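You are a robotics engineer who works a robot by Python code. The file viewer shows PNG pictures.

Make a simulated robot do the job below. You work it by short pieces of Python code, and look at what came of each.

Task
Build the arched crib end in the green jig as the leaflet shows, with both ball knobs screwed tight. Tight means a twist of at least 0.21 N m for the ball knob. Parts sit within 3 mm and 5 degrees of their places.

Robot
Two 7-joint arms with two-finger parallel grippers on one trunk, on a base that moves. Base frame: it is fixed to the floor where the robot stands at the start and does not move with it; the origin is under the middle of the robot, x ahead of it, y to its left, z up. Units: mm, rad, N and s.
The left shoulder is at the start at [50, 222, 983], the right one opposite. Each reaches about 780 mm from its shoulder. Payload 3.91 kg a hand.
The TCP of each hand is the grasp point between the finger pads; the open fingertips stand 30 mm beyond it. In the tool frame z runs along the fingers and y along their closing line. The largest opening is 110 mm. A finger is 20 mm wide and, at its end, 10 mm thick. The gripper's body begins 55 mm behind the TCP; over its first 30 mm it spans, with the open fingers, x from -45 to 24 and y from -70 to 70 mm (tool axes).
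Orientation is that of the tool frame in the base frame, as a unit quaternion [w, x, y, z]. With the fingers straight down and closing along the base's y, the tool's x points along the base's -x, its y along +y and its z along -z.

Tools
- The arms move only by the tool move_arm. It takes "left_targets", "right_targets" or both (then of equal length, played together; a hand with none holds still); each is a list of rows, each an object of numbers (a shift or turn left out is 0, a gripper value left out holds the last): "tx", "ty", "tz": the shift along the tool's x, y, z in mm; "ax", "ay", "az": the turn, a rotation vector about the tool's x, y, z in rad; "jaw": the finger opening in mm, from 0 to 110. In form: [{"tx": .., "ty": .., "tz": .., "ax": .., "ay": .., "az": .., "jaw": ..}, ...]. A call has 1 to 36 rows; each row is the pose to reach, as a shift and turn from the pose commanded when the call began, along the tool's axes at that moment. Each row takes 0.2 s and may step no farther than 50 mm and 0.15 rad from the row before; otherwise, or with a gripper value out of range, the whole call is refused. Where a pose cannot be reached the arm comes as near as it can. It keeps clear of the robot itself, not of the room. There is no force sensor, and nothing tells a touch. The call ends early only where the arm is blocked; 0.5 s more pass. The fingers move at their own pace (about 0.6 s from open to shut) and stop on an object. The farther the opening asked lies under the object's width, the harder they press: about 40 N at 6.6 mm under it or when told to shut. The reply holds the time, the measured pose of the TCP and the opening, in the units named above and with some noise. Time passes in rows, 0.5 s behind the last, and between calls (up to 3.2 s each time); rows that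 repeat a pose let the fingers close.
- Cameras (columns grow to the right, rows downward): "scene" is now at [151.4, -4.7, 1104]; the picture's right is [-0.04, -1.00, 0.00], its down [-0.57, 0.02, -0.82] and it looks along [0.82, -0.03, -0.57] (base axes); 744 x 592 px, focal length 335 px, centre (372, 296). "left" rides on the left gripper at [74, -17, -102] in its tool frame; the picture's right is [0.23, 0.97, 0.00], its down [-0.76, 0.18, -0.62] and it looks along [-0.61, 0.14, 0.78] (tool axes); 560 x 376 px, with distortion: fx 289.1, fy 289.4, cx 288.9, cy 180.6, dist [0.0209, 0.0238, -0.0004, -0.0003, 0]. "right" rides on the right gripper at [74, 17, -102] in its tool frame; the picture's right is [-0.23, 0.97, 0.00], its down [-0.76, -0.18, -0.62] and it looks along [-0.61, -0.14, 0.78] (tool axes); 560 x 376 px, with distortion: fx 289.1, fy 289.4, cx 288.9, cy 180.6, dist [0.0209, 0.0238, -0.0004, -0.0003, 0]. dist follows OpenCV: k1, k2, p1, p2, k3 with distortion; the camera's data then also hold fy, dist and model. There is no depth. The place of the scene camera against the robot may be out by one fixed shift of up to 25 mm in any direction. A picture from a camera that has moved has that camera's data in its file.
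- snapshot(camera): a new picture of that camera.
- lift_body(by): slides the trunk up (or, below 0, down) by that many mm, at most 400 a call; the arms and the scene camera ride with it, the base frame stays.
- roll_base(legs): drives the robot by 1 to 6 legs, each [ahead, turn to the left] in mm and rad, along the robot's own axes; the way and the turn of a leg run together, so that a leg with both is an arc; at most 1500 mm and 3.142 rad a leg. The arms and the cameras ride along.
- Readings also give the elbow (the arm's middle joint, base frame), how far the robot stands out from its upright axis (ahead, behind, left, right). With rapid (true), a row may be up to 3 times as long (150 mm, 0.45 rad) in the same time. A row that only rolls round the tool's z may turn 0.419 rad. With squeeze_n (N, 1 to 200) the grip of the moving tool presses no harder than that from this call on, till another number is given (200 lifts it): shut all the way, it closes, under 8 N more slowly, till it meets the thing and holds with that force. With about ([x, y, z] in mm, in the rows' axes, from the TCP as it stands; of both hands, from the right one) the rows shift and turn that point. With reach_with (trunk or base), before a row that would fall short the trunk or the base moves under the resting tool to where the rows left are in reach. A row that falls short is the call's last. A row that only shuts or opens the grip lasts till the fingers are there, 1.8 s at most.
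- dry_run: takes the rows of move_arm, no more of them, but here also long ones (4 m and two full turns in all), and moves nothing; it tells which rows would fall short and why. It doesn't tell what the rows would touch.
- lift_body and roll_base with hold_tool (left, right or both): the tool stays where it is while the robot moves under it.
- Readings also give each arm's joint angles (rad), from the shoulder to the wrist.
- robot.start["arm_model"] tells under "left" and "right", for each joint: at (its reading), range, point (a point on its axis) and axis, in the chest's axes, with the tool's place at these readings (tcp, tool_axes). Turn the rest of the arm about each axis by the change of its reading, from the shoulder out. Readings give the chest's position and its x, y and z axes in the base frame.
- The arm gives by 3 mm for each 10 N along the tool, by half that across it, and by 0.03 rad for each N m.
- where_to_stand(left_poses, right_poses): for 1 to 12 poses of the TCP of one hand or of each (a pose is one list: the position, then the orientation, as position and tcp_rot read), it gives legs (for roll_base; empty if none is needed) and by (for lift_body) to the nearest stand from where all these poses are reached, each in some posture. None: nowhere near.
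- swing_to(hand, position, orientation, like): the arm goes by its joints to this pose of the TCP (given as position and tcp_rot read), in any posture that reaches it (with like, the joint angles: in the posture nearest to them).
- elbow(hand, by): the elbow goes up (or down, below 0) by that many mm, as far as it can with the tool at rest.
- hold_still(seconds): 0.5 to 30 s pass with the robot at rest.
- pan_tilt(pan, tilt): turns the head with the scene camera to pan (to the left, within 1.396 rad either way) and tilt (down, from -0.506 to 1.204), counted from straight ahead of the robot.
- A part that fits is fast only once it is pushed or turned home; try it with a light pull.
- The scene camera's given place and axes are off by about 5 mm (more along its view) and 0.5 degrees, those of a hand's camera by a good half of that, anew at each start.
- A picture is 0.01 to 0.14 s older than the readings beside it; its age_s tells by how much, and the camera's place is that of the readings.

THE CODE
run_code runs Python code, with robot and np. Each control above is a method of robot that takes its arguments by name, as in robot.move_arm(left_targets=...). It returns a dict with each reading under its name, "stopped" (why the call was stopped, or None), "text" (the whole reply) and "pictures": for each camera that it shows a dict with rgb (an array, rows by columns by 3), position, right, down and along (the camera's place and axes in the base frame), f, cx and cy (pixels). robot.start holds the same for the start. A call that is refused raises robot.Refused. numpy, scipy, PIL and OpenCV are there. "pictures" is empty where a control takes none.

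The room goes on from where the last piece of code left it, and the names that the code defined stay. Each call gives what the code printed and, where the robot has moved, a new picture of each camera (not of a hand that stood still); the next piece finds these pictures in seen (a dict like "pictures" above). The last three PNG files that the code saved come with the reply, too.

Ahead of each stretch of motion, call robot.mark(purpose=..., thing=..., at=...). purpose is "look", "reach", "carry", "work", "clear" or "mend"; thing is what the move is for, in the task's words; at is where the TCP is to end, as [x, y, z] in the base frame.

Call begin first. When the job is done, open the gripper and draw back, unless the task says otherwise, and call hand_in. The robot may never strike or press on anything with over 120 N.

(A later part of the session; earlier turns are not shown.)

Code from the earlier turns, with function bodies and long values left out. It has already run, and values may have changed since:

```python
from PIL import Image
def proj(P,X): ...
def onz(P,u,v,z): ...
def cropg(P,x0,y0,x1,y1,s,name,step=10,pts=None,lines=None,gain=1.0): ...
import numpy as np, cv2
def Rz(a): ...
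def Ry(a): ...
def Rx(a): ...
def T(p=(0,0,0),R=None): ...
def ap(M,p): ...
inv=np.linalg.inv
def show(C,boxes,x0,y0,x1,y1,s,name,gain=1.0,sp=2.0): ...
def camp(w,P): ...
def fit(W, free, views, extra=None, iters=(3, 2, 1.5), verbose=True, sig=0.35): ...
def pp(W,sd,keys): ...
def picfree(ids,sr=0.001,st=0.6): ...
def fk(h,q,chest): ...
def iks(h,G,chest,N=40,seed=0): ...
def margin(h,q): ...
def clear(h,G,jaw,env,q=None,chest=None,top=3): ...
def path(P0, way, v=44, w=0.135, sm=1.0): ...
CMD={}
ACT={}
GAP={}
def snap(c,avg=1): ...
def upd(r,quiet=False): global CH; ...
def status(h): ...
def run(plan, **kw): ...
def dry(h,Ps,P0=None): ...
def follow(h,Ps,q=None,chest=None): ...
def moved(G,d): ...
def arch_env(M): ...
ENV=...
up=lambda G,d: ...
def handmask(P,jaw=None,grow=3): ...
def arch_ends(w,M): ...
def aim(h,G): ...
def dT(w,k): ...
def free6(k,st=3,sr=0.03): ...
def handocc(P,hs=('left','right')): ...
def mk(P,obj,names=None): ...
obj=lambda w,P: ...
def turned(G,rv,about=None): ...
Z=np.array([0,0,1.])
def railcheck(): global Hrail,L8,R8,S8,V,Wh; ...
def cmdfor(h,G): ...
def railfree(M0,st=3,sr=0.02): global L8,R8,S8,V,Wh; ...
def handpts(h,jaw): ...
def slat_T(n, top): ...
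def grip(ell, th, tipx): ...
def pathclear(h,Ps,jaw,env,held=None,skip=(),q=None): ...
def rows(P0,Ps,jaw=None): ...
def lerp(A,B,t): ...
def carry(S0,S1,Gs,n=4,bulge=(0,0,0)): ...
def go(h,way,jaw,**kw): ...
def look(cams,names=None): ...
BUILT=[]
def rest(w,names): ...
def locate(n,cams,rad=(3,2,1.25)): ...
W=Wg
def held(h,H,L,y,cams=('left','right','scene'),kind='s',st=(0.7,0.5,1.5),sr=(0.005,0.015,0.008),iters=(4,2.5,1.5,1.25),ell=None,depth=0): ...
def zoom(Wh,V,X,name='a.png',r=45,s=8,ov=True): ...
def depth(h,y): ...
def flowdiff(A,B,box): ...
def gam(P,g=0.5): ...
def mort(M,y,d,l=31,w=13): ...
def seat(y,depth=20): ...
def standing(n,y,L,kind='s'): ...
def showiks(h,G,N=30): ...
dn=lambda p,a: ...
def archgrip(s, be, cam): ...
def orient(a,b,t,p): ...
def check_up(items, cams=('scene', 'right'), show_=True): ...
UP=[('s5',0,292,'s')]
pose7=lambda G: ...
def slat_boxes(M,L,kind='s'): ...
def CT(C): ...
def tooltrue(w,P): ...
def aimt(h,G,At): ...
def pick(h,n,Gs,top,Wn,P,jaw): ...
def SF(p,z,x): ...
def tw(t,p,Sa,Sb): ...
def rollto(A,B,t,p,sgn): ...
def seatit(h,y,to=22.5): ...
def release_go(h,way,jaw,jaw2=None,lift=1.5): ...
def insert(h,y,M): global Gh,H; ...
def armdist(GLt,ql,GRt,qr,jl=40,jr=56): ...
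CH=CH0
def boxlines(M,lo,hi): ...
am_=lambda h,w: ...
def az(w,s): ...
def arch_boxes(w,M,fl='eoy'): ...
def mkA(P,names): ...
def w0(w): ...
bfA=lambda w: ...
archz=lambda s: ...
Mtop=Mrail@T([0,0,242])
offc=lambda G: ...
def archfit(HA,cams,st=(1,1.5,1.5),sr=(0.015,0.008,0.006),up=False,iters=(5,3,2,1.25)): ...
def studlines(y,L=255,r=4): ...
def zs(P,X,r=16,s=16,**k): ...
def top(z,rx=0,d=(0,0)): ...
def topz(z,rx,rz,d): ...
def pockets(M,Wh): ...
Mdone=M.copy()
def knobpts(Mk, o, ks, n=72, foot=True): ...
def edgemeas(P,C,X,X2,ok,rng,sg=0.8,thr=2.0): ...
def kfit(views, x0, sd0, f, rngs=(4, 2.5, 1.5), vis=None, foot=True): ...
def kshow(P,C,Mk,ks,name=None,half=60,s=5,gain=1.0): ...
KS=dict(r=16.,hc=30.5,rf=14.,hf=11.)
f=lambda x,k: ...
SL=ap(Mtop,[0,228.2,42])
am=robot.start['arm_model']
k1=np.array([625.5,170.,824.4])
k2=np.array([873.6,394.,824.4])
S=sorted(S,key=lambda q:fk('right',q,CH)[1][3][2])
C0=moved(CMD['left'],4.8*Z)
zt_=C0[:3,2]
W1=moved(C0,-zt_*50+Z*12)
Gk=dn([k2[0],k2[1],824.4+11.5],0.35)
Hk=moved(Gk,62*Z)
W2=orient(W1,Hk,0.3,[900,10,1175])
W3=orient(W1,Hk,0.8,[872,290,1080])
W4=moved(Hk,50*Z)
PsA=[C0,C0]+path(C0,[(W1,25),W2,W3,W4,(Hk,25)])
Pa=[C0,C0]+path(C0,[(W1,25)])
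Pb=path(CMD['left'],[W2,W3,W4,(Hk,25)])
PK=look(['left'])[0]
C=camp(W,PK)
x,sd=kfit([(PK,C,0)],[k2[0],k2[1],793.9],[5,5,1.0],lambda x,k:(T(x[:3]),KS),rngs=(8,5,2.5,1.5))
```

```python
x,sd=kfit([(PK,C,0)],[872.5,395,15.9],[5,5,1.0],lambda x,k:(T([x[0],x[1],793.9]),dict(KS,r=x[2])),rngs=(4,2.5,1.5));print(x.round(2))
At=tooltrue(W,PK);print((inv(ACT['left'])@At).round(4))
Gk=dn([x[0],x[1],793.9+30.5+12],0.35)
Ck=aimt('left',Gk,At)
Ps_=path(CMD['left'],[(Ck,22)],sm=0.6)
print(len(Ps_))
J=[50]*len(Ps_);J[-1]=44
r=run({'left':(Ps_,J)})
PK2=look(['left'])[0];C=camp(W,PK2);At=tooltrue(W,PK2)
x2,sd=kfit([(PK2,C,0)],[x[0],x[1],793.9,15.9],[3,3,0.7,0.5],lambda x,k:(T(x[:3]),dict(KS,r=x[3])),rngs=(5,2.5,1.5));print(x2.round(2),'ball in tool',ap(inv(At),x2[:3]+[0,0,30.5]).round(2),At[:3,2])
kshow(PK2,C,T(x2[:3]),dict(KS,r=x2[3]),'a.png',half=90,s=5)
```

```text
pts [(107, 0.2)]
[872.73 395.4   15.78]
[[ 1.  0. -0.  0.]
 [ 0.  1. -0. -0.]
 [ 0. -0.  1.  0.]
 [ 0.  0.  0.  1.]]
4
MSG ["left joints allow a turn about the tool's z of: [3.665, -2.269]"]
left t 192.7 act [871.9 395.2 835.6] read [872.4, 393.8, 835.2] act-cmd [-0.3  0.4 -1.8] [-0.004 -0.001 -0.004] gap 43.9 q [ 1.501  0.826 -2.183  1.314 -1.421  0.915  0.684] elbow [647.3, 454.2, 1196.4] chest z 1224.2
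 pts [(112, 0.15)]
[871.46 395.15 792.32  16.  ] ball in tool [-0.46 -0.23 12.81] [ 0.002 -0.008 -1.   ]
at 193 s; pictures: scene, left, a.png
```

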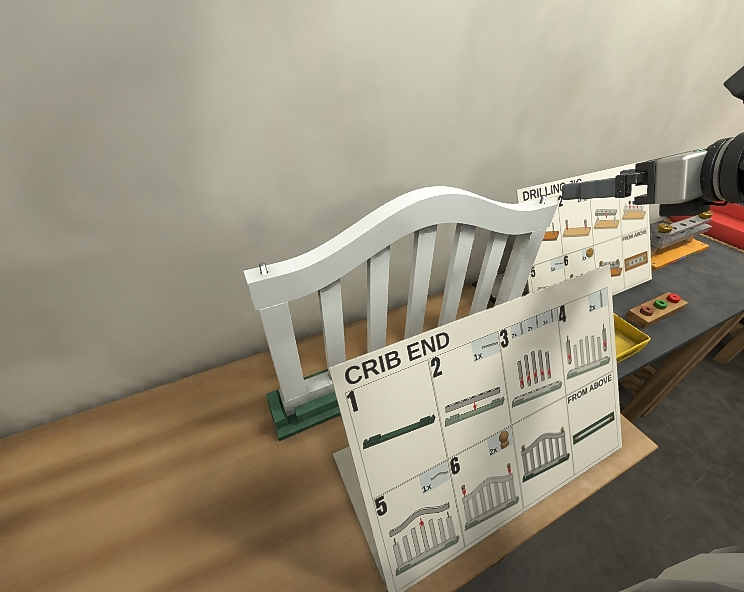

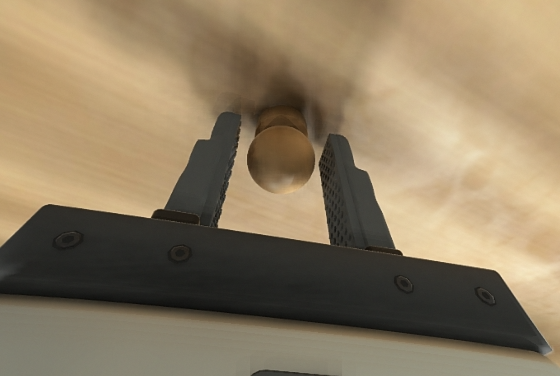

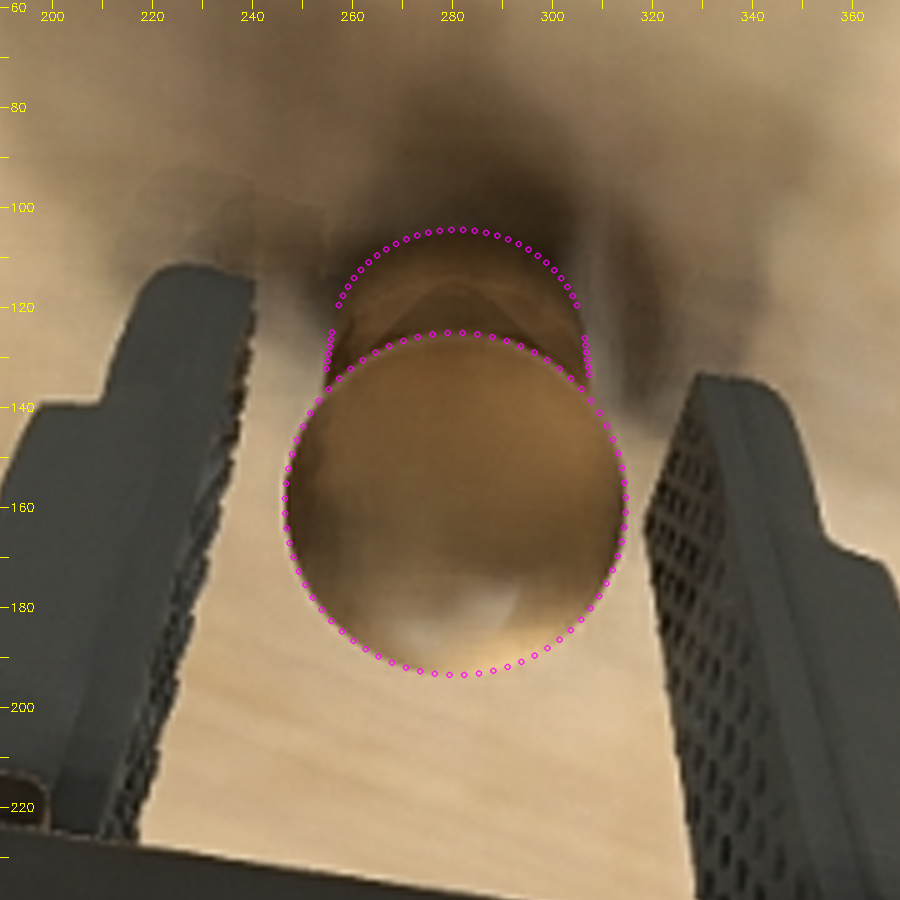

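```python
yawL=1.5
HS=dn(SL+[0,0,13+35+43.3],yawL)
C0=CMD['left']
way=[(moved(C0,35*Z),25),orient(C0,HS,0.35,[880,290,1030]),orient(C0,HS,0.85,[912,60,1190]),(aim('left',HS),25)]
PsB=path(C0,way)
held=np.array([[14*np.cos(a),14*np.sin(a),43] for a in np.linspace(0,6.28,12)])
q=pathclear('left',PsB,32,ENV,held=held,skip=('k2',))
print(dry('left',PsB))
G0=dn(SL+[0,0,13+43.3],yawL)
tst=[HS,G0]+[G0@T([0,0,0],Rz(a)) for a in np.arange(0.4,5.7,0.4)]
print(dry('left',PsB[::2]+tst))
f_=follow('left',PsB+tst);print(f_[len(PsB)+1][0],f_[-1][0])
```

```text
n 19 ikerr 0.0 margin 0.13 q [ 2.051 -0.274 -1.905  0.755 -0.921  1.617  2.351] 
 [(7.0, 'held', 'table', 0), (19.9, 'fing', 'table', 0), (35.8, 'held', 'upp1', 17), (49.7, 'fing', 'upp1', 18), (49.7, 'held', 'arch', 18), (62.7, 'fing', 'arch', 18)]
every row is in reach
left hand would fall short: row 26 (row 26: joint 7 at its end (1 is at the shoulder); short by 1.0 mm and 0.105 rad; another posture of the arm reaches the last pose; with reach_with the robot looks for a place from which the rows are in reach)
[ 2.007 -0.243 -1.934  0.857 -0.948  1.524  2.39 ] [ 1.589 -0.137 -1.135  0.909 -1.778  1.909 -2.982]
at 193 s; pictures: scene
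```

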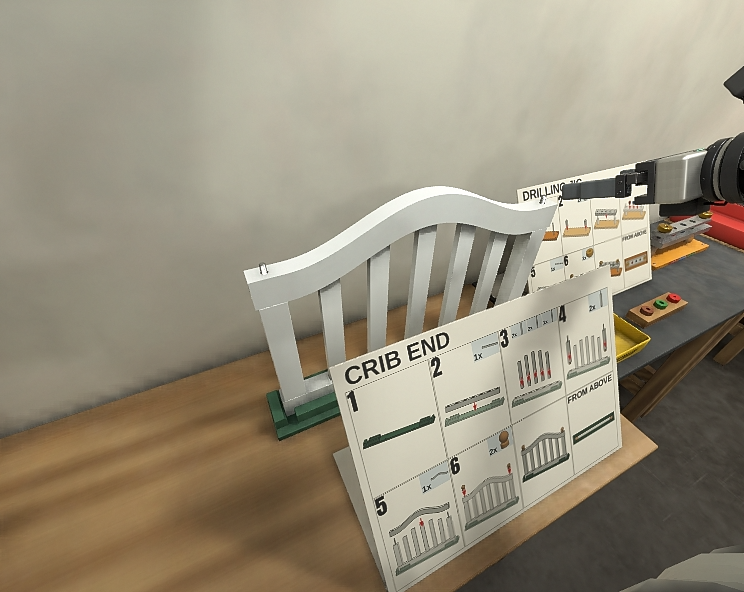

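```python
yawL=1.7
HS=dn(SL+[0,0,13+35+43.3],yawL)
C0=CMD['left'].copy()
way=[(moved(C0,35*Z),25),orient(C0,HS,0.35,[880,290,1030]),orient(C0,HS,0.85,[912,60,1190]),(aim('left',HS),25)]
PsB=path(C0,way)
print(dry('left',PsB))
r=run({'left':([C0],0)})
PG=look(['left'])[0];print(GAP)
assert 27<GAP['left']<34
robot.mark(purpose='carry',thing='ball knob',at=(SL+[0,0,13+43]).round().tolist())
r=run({'left':(PsB,0)})
PH=look(['left'])[0];C=camp(W,PH)
cropg(PH,180,20,380,220,5,'a.png')
```

```text
every row is in reach
MSG ["left joints allow a turn about the tool's z of: [3.665, -2.269]"]
left t 193.4 act [871.9 395.3 835.7] read [872.3, 394.0, 835.3] act-cmd [-0.4  0.5 -1.7] [-0.003 -0.001 -0.003] gap 28.6 q [ 1.501  0.826 -2.183  1.314 -1.421  0.915  0.684] elbow [647.3, 454.2, 1196.4] chest z 1224.1
{'left': 28.6, 'right': 109.9}
MSG ["left joints allow a turn about the tool's z of: [5.585, -0.524]"]
left t 197.7 act [ 921.   -50.4 1182.4] read [922.1, -50.6, 1182.4] act-cmd [-1.7  0.  -0.5] [-0.005 -0.002  0.   ] gap 28.6 q [ 2.054 -0.267 -1.911  0.777 -0.913  1.6    2.562] elbow [720.2, 158.2, 1351.0] chest z 1225.4
at 198 s; pictures: scene, left, a.png
```

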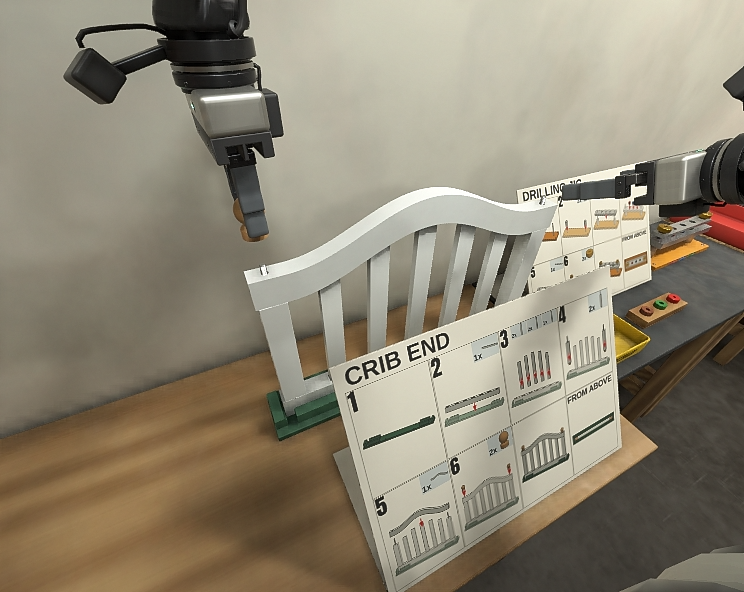

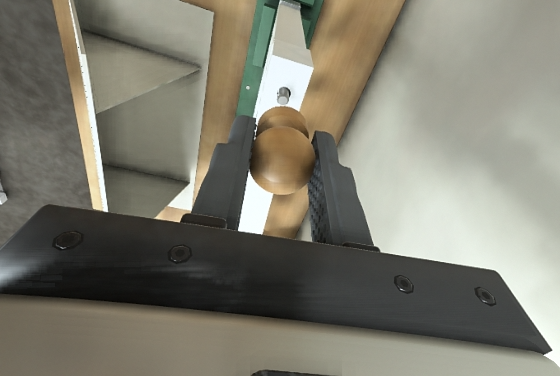

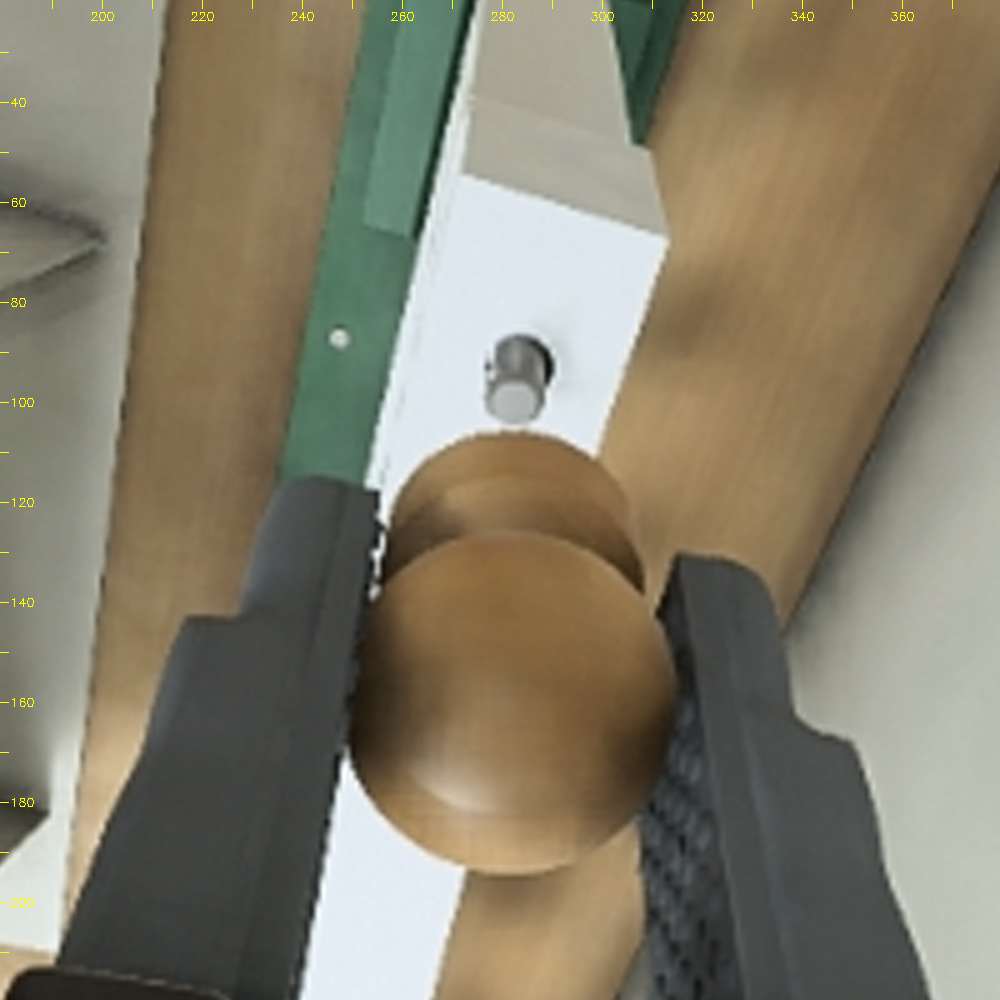

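```python
def knob_in_hand(P,x0=(0,0,12.8,0,0),sd=(1.5,0.7,2,0.04,0.02),name=None):
    C=camp(W,P);At=tooltrue(W,P)
    f=lambda x,k:(At@T(x[:3],Rx(x[3])@Ry(x[4])@Rx(np.pi))@T([0,0,-KS['hc']]),KS)
    def vis(P,C,X):
        Xt=ap(inv(At),X);return np.abs(Xt[:,1])<GAP[P['cam']]/2-1.0
    x,s=kfit([(P,C,0)],x0,[sd[0],sd[1],sd[2],sd[4],sd[3]],f,rngs=(4,2.5,1.5),vis=vis)
    Mk=f(x,0)[0];H=inv(At)@Mk
    print(' ball in tool',x[:3].round(2),'tilt',x[3:].round(3),'sd',s.round(3),'foot',H[:3,3].round(2))
    if name: kshow(P,C,Mk,KS,name,half=70,s=6)
    return H
KS['r']=15.9
HK=knob_in_hand(PH,name='a.png')
def cribfit(cams,Ps=None,st=1.5,sr=0.004):
    Ps=Ps or look(cams)
    F=free6('h',(st,st,0.3),(0.001,0.008,sr))
    for P in Ps: F.update(picfree([P['id']],0.0012 if P['cam']=='scene' else 0.004,0.8 if P['cam']=='scene' else 1.5))
    f=lambda w:Mtop@dT(w,'h')
    def ob(w,P):
        B=arch_boxes(w,f(w))
        for n,y,L,k in UP: B+=slat_boxes(seat(y,20 if k=='s' else 0)@dT(w,n+'u'),L,k)
        return B
    for n,y,L,k in UP: F.update({n+'urx':(0,0.004),n+'ury':(0,0.006),n+'ux':(0,.3),n+'uy':(0,.3)})
    sv=BUILT[:];BUILT.clear()
    V=[mk(P,ob) for P in Ps]
    try:
        Wh,sd=fit(W,F,V,iters=(4,2,1.25));pp(Wh,sd,list(F)[:6])
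        V=[(P,(lambda B:lambda w:B)(bf(Wh))) for P,bf in V]
    finally: BUILT[:]=sv
    return f(Wh),Wh,V
PS=look(['scene'])[0]
Mc,Wh,V=cribfit(None,[PH,PS])
C=camp(Wh,PH);At=tooltrue(Wh,PH);print('true tool',At[:3,3].round(1),At[:3,2].round(4),'ACT',ACT['left'][:3,3].round(1))
tip=ap(Mc,[0,228.2,55]);print('tip model',tip.round(1),proj(C,[tip]).round(1),'from pixel',onz(C,282.7,99.8,tip[2]).round(1),'knob foot',(At@HK)[:3,3].round(1),(At@HK)[:3,2].round(3))
show(C,V[0][1](Wh),230,30,340,130,9,'b.png')
```

```text
pts [(77, 0.22)]
 ball in tool [-0.08  0.1  11.89] tilt [ 0.036 -0.028] sd [0.186 0.073 0.273 0.006 0.005] foot [-0.94 -0.98 42.36]
Ln323 140 mad 0.24; Sn324 667 mad 0.18; 
hx=-0.1(0.6)  hy=0.1(0.4)  hz=0.0(0.3)  hrx=0.0003(0.0009)  hry=-0.0012(0.0045)  hrz=-0.0011(0.0018)
true tool [ 922.5  -50.1 1182.1] [-0.002 -0.006 -1.   ] ACT [ 921.   -50.4 1182.4]
tip model [ 922.5  -50.  1102.9] [[283.4 100.7]] from pixel [ 921.8  -49.6 1102.9] knob foot [ 921.6  -51.4 1139.7] [0.034 0.038 0.999]
at 198 s; pictures: a.png, b.png
```

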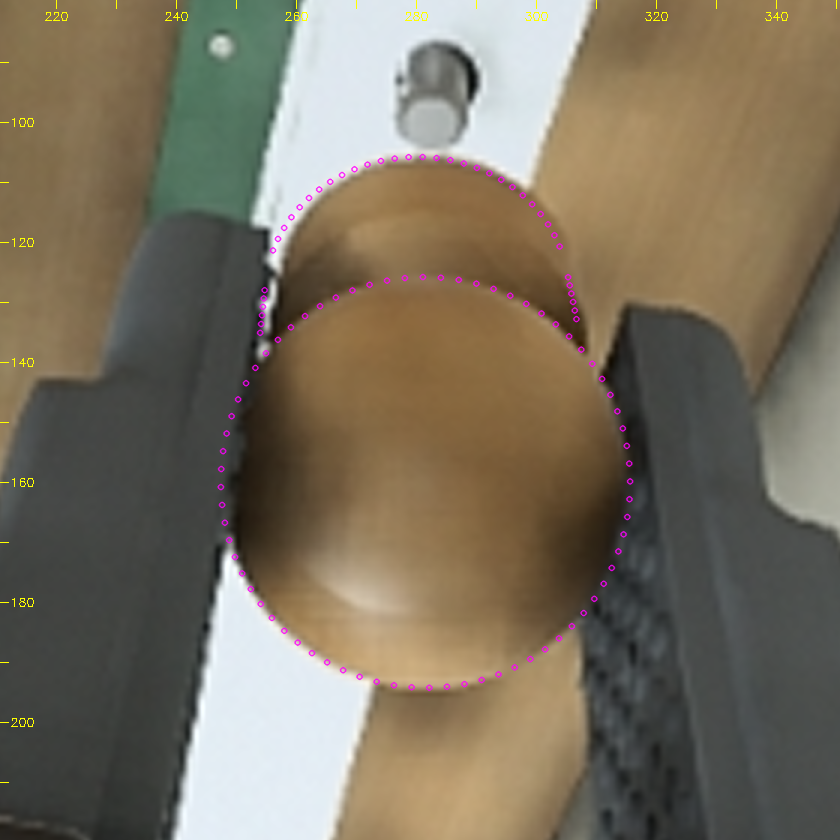

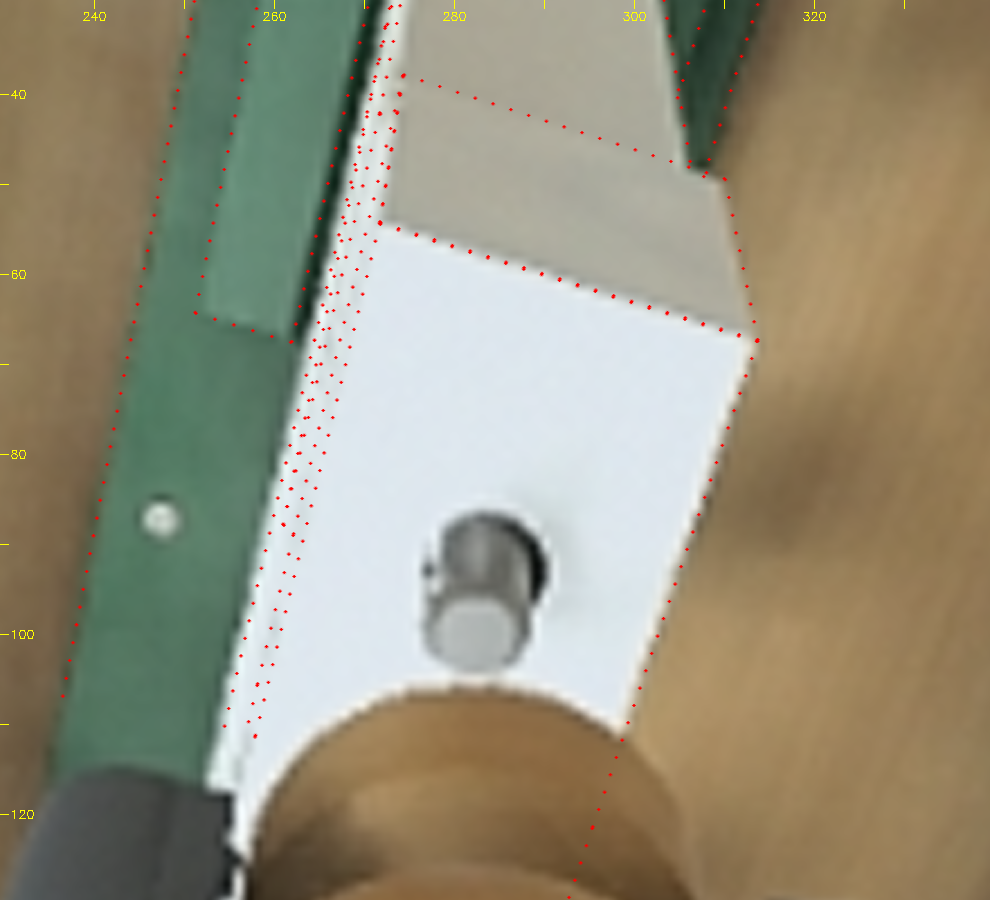

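```python
def knob_in_hand(P,x0=(0,0,12.3,0,0),sd=(1.5,0.7,2,0.01,0.03),name=None,free=False):
    C=camp(W,P);At=tooltrue(W,P)
    f=lambda x,k:(At@T(x[:3],Rx(x[3])@Ry(x[4])@Rx(np.pi))@T([0,0,-KS['hc']]),dict(KS,rf=x[5]))
    def vis(P,C,X):
        Xt=ap(inv(At),X);return np.abs(Xt[:,1])<11.5
    x,s=kfit([(P,C,0)],list(x0)+[KS['rf']],list(sd)+[0.7 if free else 0.01],f,rngs=(2.5,1.5,1.25),vis=vis)
    Mk,ks=f(x,0);H=inv(At)@Mk
    print(' ball in tool',x[:3].round(2),'tilt',x[3:5].round(3),'rf',round(x[5],2),'sd',s.round(3),'foot',H[:3,3].round(2))
    if name: kshow(P,C,Mk,ks,name,half=70,s=6)
    return H
HK=knob_in_hand(PH,name='a.png',free=True)
Cs=camp(Wh,PS);Mk=At@HK
kshow(PS,Cs,Mk,KS,'b.png',half=45,s=9)
q=proj(Cs,[tip])[0];print(q)
Cs2=dict(Cs);Cs2['rgb']=PS['rgb'];cropg(Cs2,235,215,290,290,12,'c.png',pts=[tip,ap(Mc,[0,228.2,42])]+[ap(Mk,[14*np.cos(a),14*np.sin(a),0]) for a in np.linspace(0,6.28,24)])
```

```text
pts [(62, 0.2)]
 ball in tool [-0.05  0.09 11.83] tilt [-0.003  0.049] rf 12.42 sd [0.201 0.102 0.292 0.008 0.011 0.295] foot [ 1.43  0.18 42.3 ]
[262.003 263.666]
at 198 s; pictures: a.png, b.png, c.png
```

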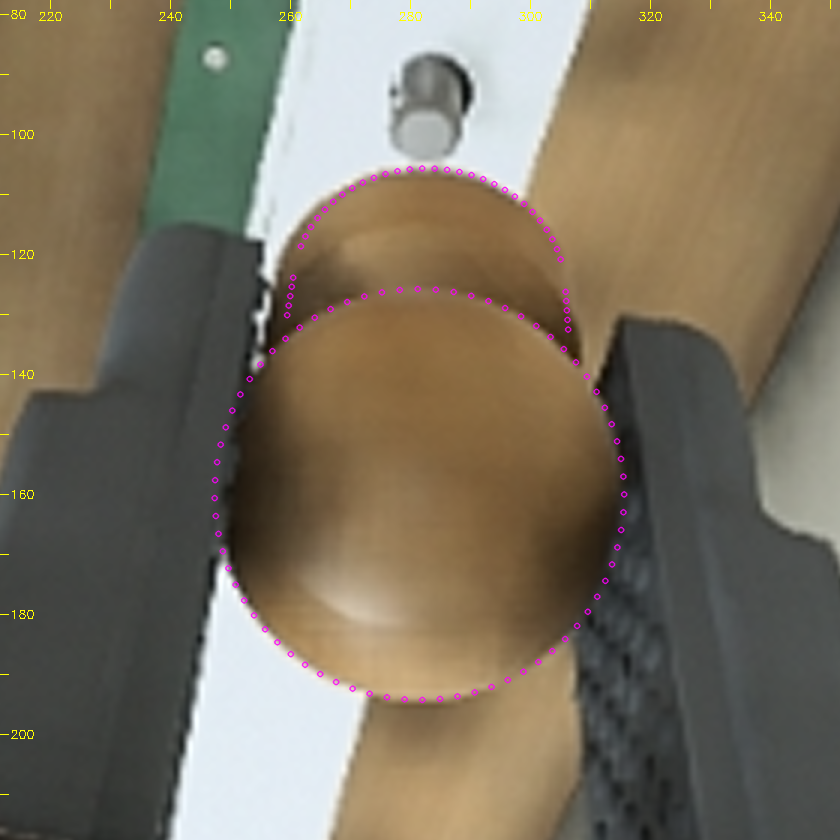

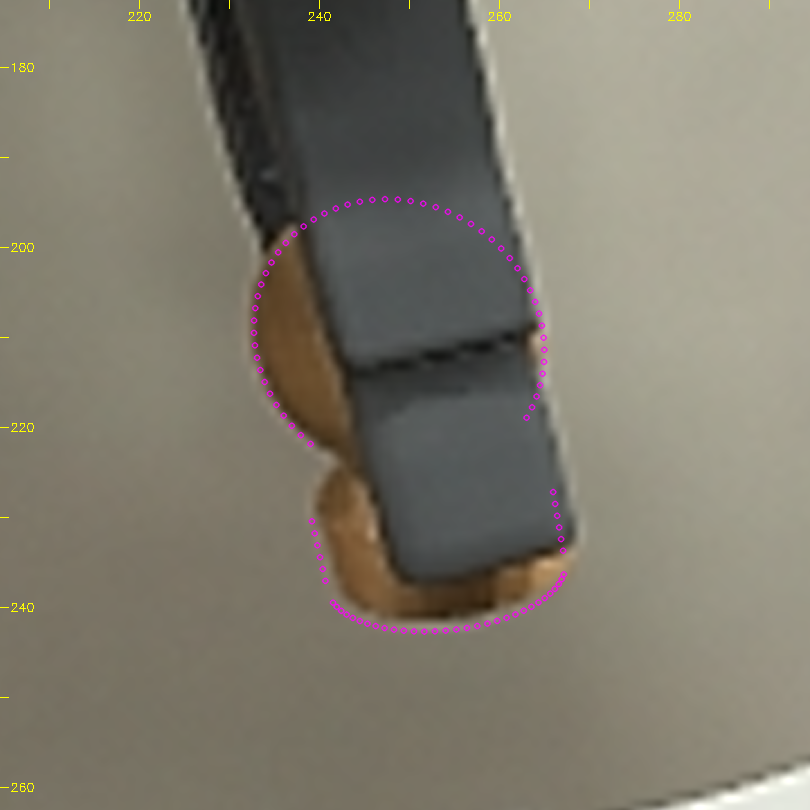

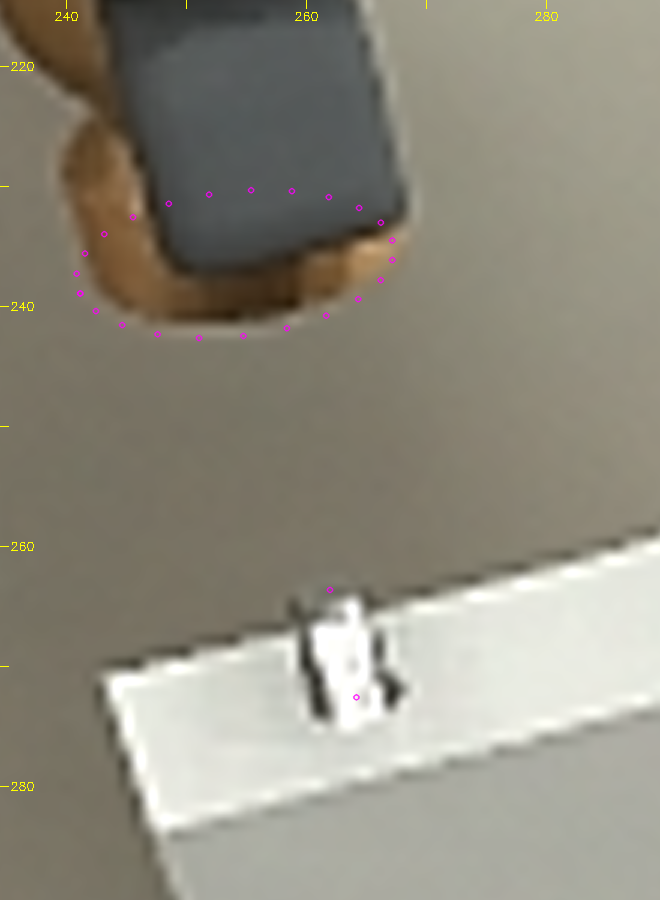

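```python
HK=T([0,0.1,42.2],Rx(np.pi))
tipL=np.array([921.8,-49.8,1102.6])
G=dn(tipL+[0,0,42.2+1.0],yawL)
Ck=aimt('left',G,At)
Ps_=path(CMD['left'],[(Ck,14)],sm=0.6);print(len(Ps_))
r=run({'left':(Ps_,0)})
def studcheck(h,name=None,ys=228.2):
    P,PS=look([h,'scene'])
    Mc,Wh,V=cribfit(None,[P,PS])
    At=tooltrue(Wh,P);D=inv(Mc)@At@HK
    print('tool',At[:3,3].round(1),'zaxis',At[:3,2].round(4),'foot rel. hole top',(D[:3,3]-[0,ys,42]).round(2))
    if name:
        Cs=dict(camp(Wh,PS));Cs['rgb']=PS['rgb'];q=proj(Cs,[ap(Mc,[0,ys,60])])[0].astype(int)
        cropg(Cs,q[0]-40,q[1]-50,q[0]+40,q[1]+30,8,'/tmp/u1.png',pts=[ap(At@HK,[14*np.cos(a),14*np.sin(a),0]) for a in np.linspace(0,6.28,24)])
        cropg(P,200,50,360,210,4,'/tmp/u2.png')
        Image.fromarray(np.hstack([np.array(Image.open('/tmp/u1.png')),np.array(Image.open('/tmp/u2.png'))])).save(name)
    return At,Mc,Wh,P,PS
At,Mc,Wh,P1,PS1=studcheck('left','a.png')
print((At@HK)[:3,3]-tipL)
```

```text
4
MSG ["left joints allow a turn about the tool's z of: [5.585, -0.524]"]
left t 198.9 act [ 920.4  -50.  1146.2] read [921.0, -51.1, 1145.2] act-cmd [-1.6  0.1 -0.5] [-0.002 -0.    -0.005] gap 28.6 q [ 2.009 -0.244 -1.941  0.867 -0.944  1.517  2.594] elbow [728.3, 164.5, 1339.1] chest z 1225.4
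Ln327 154 mad 0.26; Sn328 660 mad 0.17; 
hx=-0.0(0.6)  hy=0.0(0.4)  hz=0.0(0.3)  hrx=0.0002(0.0009)  hry=-0.0004(0.0046)  hrz=-0.0012(0.0018)
tool [ 921.9  -50.  1145.4] zaxis [-0.001  0.004 -1.   ] foot rel. hole top [-0.62  0.28 13.35]
[ 0.149 -0.001  0.638]
at 199 s; pictures: scene, left, u1.png, u2.png, a.png
```

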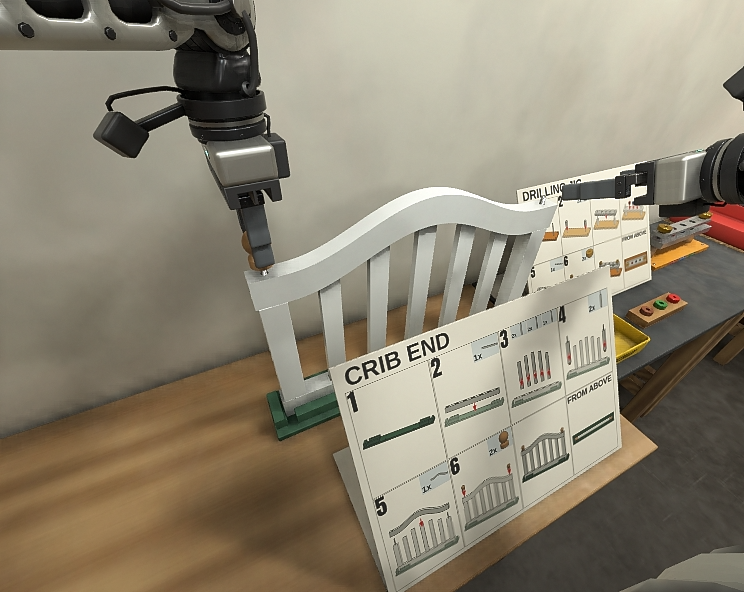

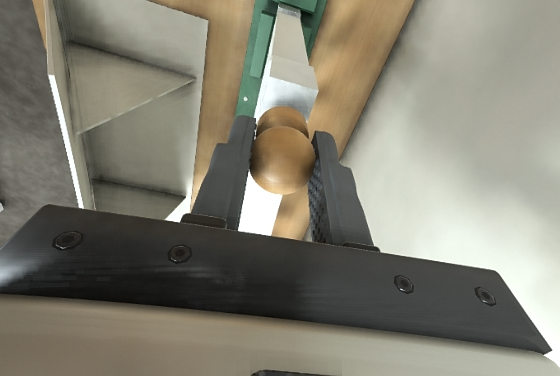

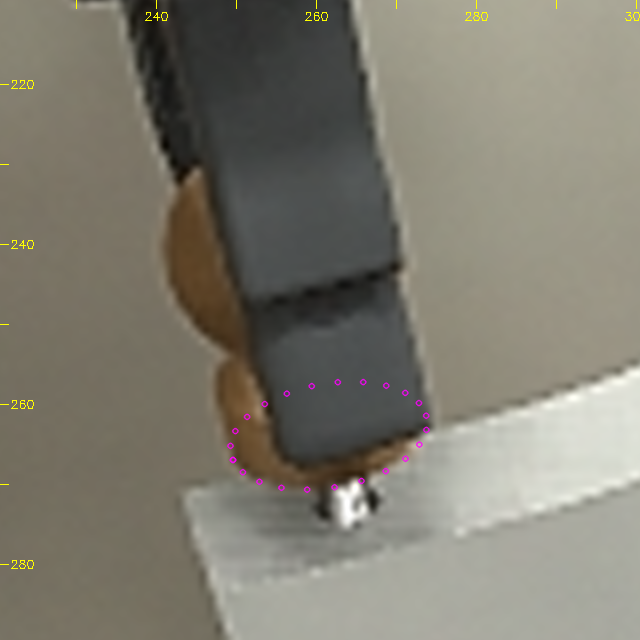

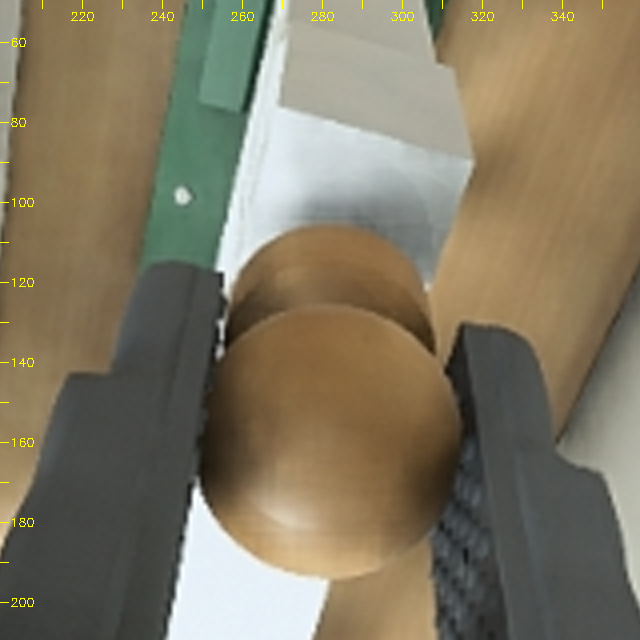

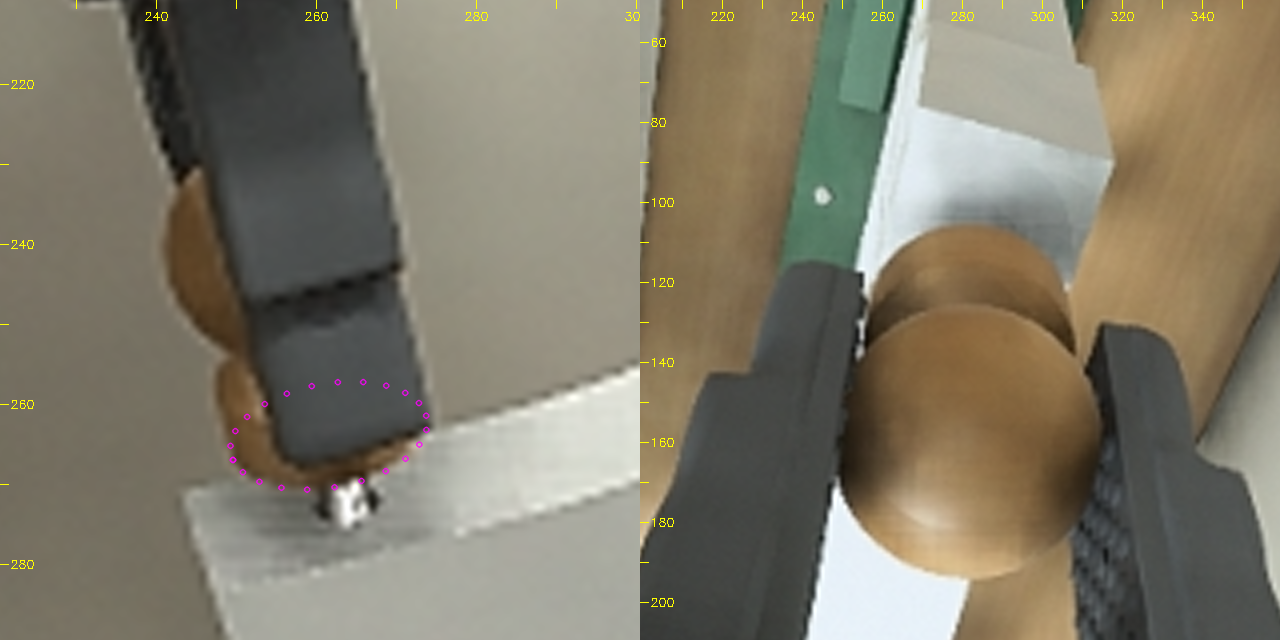

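```python
C0=CMD['left'].copy()
Ps_=[moved(C0,-2.5*Z),moved(C0,-5*Z)]
r=run({'left':(Ps_,0)})
At,Mc,Wh,P1,PS1=studcheck('left','a.png')
_=knob_in_hand(P1)
```

```text
MSG ["left joints allow a turn about the tool's z of: [5.585, -0.524]"]
left t 199.6 act [ 921.1  -51.3 1141.2] read [920.5, -51.2, 1139.8] act-cmd [-0.9 -1.2 -0.5] [-0.002 -0.001 -0.005] gap 28.6 q [ 2.002 -0.243 -1.944  0.876 -0.948  1.506  2.599] elbow [733.4, 166.0, 1339.5] chest z 1225.4
Ln331 164 mad 0.38; Sn332 659 mad 0.18; 
hx=0.0(0.6)  hy=0.0(0.4)  hz=0.0(0.3)  hrx=0.0003(0.0009)  hry=-0.0007(0.0047)  hrz=-0.0007(0.0018)
tool [ 922.   -50.3 1140.6] zaxis [-0.001  0.004 -1.   ] foot rel. hole top [-0.49  0.    8.48]
 pts [(60, 0.13)]
 ball in tool [-0.06  0.03 11.93] tilt [-0.002 -0.017] rf 14.0 sd [0.189 0.098 0.285 0.008 0.005 0.01 ] foot [-0.59  0.09 42.43]
at 200 s; pictures: scene, left, u1.png, u2.png, a.png
```

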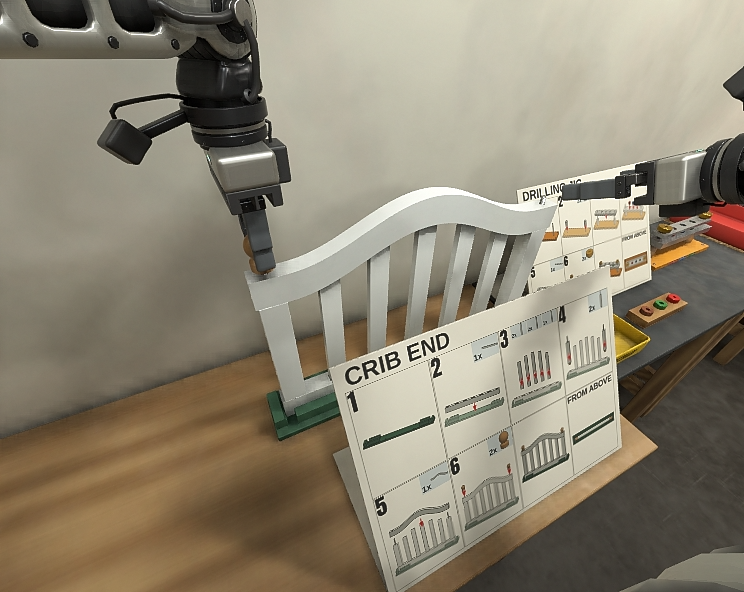

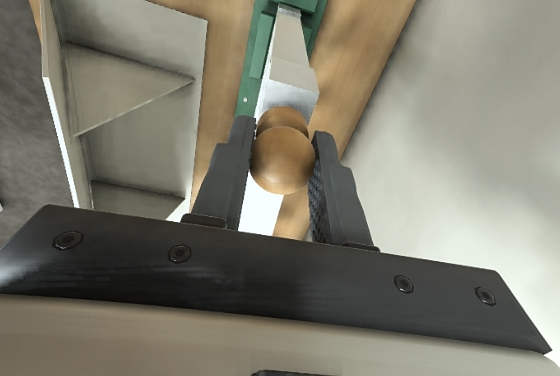

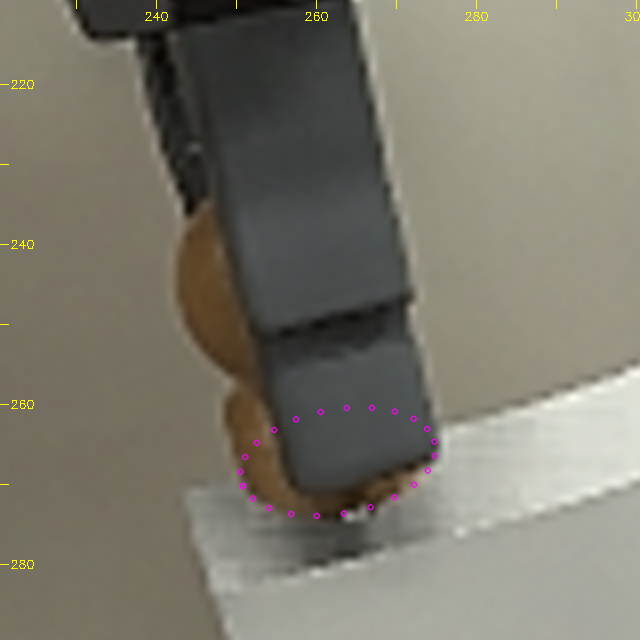

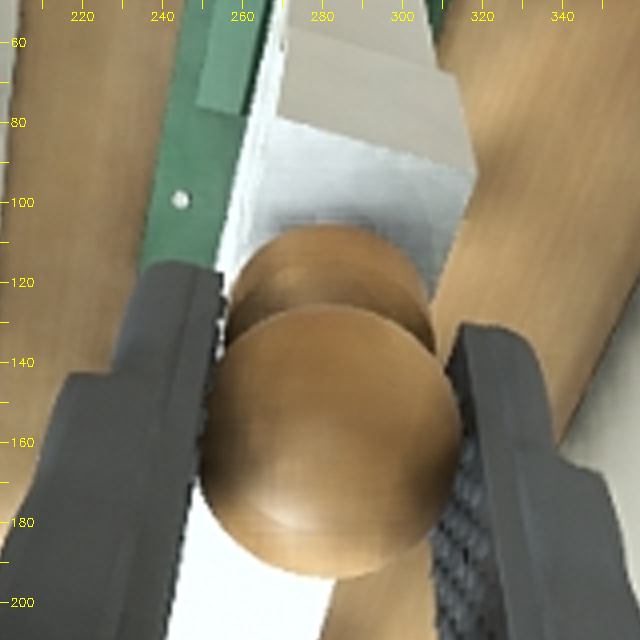

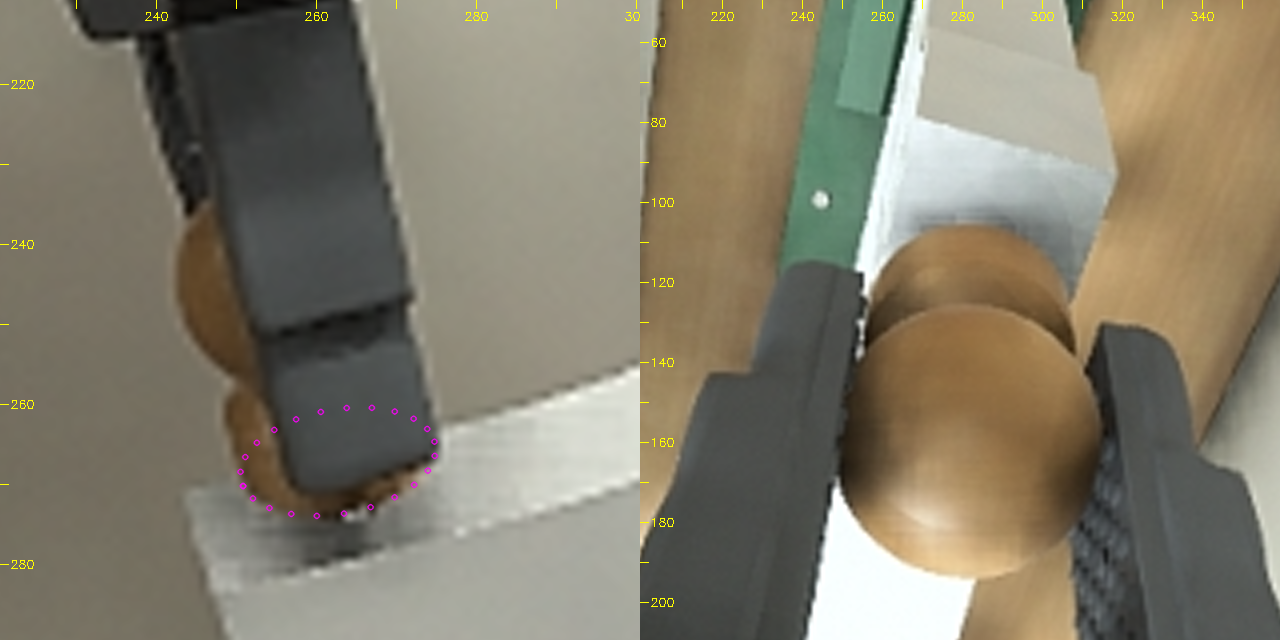

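```python
import os
def studcheck(h,name=None,ys=228.2,verbose=True):
    P,PS=look([h,'scene'])
    Mc,Wh,V=cribfit(None,[P,PS])
    At=tooltrue(Wh,P);D=inv(Mc)@At@HK
    print('tool',At[:3,3].round(1),'zaxis',At[:3,2].round(4),'yaw',round(np.arctan2(At[1,0],At[0,0]),4),'cmd yaw',round(np.arctan2(CMD[h][1,0],CMD[h][0,0]),4),'foot rel. hole top',(D[:3,3]-[0,ys,42]).round(2))
    if name:
        Cs=dict(camp(Wh,PS));Cs['rgb']=PS['rgb'];q=proj(Cs,[ap(Mc,[0,ys,60])])[0].astype(int)
        cropg(Cs,q[0]-40,q[1]-50,q[0]+40,q[1]+30,8,'/tmp/u1.bmp')
        cropg(P,200,50,360,210,4,'/tmp/u2.bmp')
        Image.fromarray(np.hstack([np.array(Image.open('/tmp/u1.bmp')),np.array(Image.open('/tmp/u2.bmp'))])).save(name)
    return At,Mc,Wh,P,PS
C0=CMD['left'].copy()
r=run({'left':([moved(C0,-2*Z),moved(C0,-3.5*Z)],0)})
At,Mc,Wh,P1,PS1=studcheck('left','a.png')
_=knob_in_hand(P1)
```

```text
MSG ["left joints allow a turn about the tool's z of: [5.585, -0.524]"]
left t 200.4 act [ 920.4  -49.2 1136.4] read [920.9, -51.2, 1136.4] act-cmd [-1.6  0.9 -1.8] [ 0.001 -0.001 -0.004] gap 28.6 q [ 1.998 -0.243 -1.948  0.883 -0.951  1.497  2.602] elbow [729.7, 165.1, 1337.5] chest z 1225.4
Ln335 164 mad 0.40; Sn336 664 mad 0.18; 
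hx=-0.1(0.6)  hy=0.2(0.4)  hz=0.0(0.3)  hrx=0.0002(0.0009)  hry=-0.0000(0.0048)  hrz=-0.0009(0.0019)
tool [ 921.9  -49.7 1136.9] zaxis [ 0.     0.004 -1.   ] yaw 1.6948 cmd yaw 1.6995 foot rel. hole top [-0.47  0.37  4.82]
 pts [(59, 0.2)]
 ball in tool [-0.    0.08 11.79] tilt [-0.006 -0.012] rf 14.0 sd [0.193 0.1   0.287 0.008 0.005 0.01 ] foot [-0.38  0.26 42.29]
at 200 s; pictures: scene, left, a.png
```

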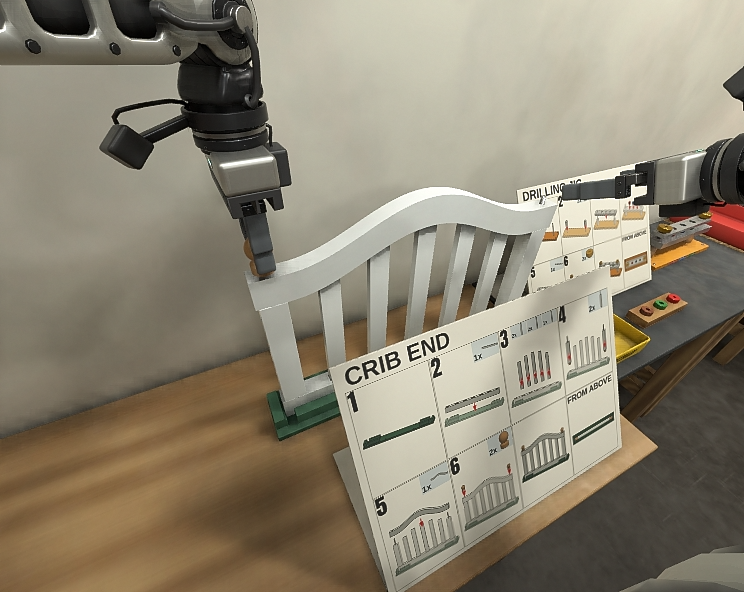

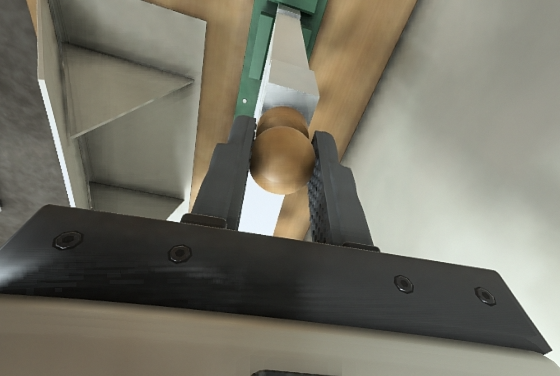

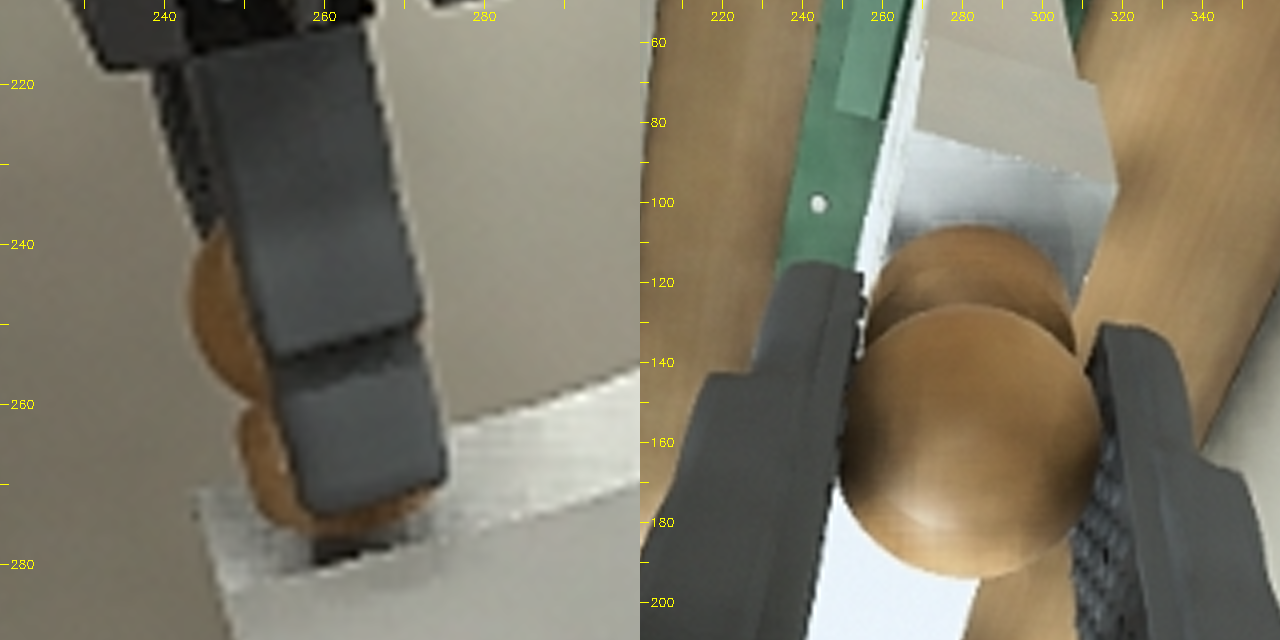

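```python
C0=CMD['left'].copy()
r=run({'left':([moved(C0,-2*Z),moved(C0,-3.5*Z)],0)})
At,Mc,Wh,P1,PS1=studcheck('left','a.png')
_=knob_in_hand(P1)
```

```text
MSG ["left joints allow a turn about the tool's z of: [5.585, -0.524]"]
left t 201.0 act [ 920.2  -49.  1136.4] read [920.6, -51.1, 1136.4] act-cmd [-1.8  1.1  1.7] [-0.    -0.003 -0.004] gap 28.6 q [ 1.997 -0.241 -1.948  0.885 -0.951  1.496  2.602] elbow [730.8, 164.9, 1334.8] chest z 1225.5
Ln339 163 mad 0.36; Sn340 663 mad 0.18; 
hx=-0.2(0.6)  hy=0.2(0.4)  hz=0.0(0.3)  hrx=0.0002(0.0009)  hry=-0.0014(0.0048)  hrz=-0.0006(0.0019)
tool [ 921.6  -49.6 1137.1] zaxis [ 0.002  0.003 -1.   ] yaw 1.6945 cmd yaw 1.6995 foot rel. hole top [-0.49  0.44  5.  ]
 pts [(59, 0.19)]
 ball in tool [-0.05  0.08 11.87] tilt [-0.003 -0.013] rf 14.0 sd [0.195 0.102 0.292 0.008 0.005 0.01 ] foot [-0.45  0.19 42.37]
at 201 s; pictures: scene, a.png
```

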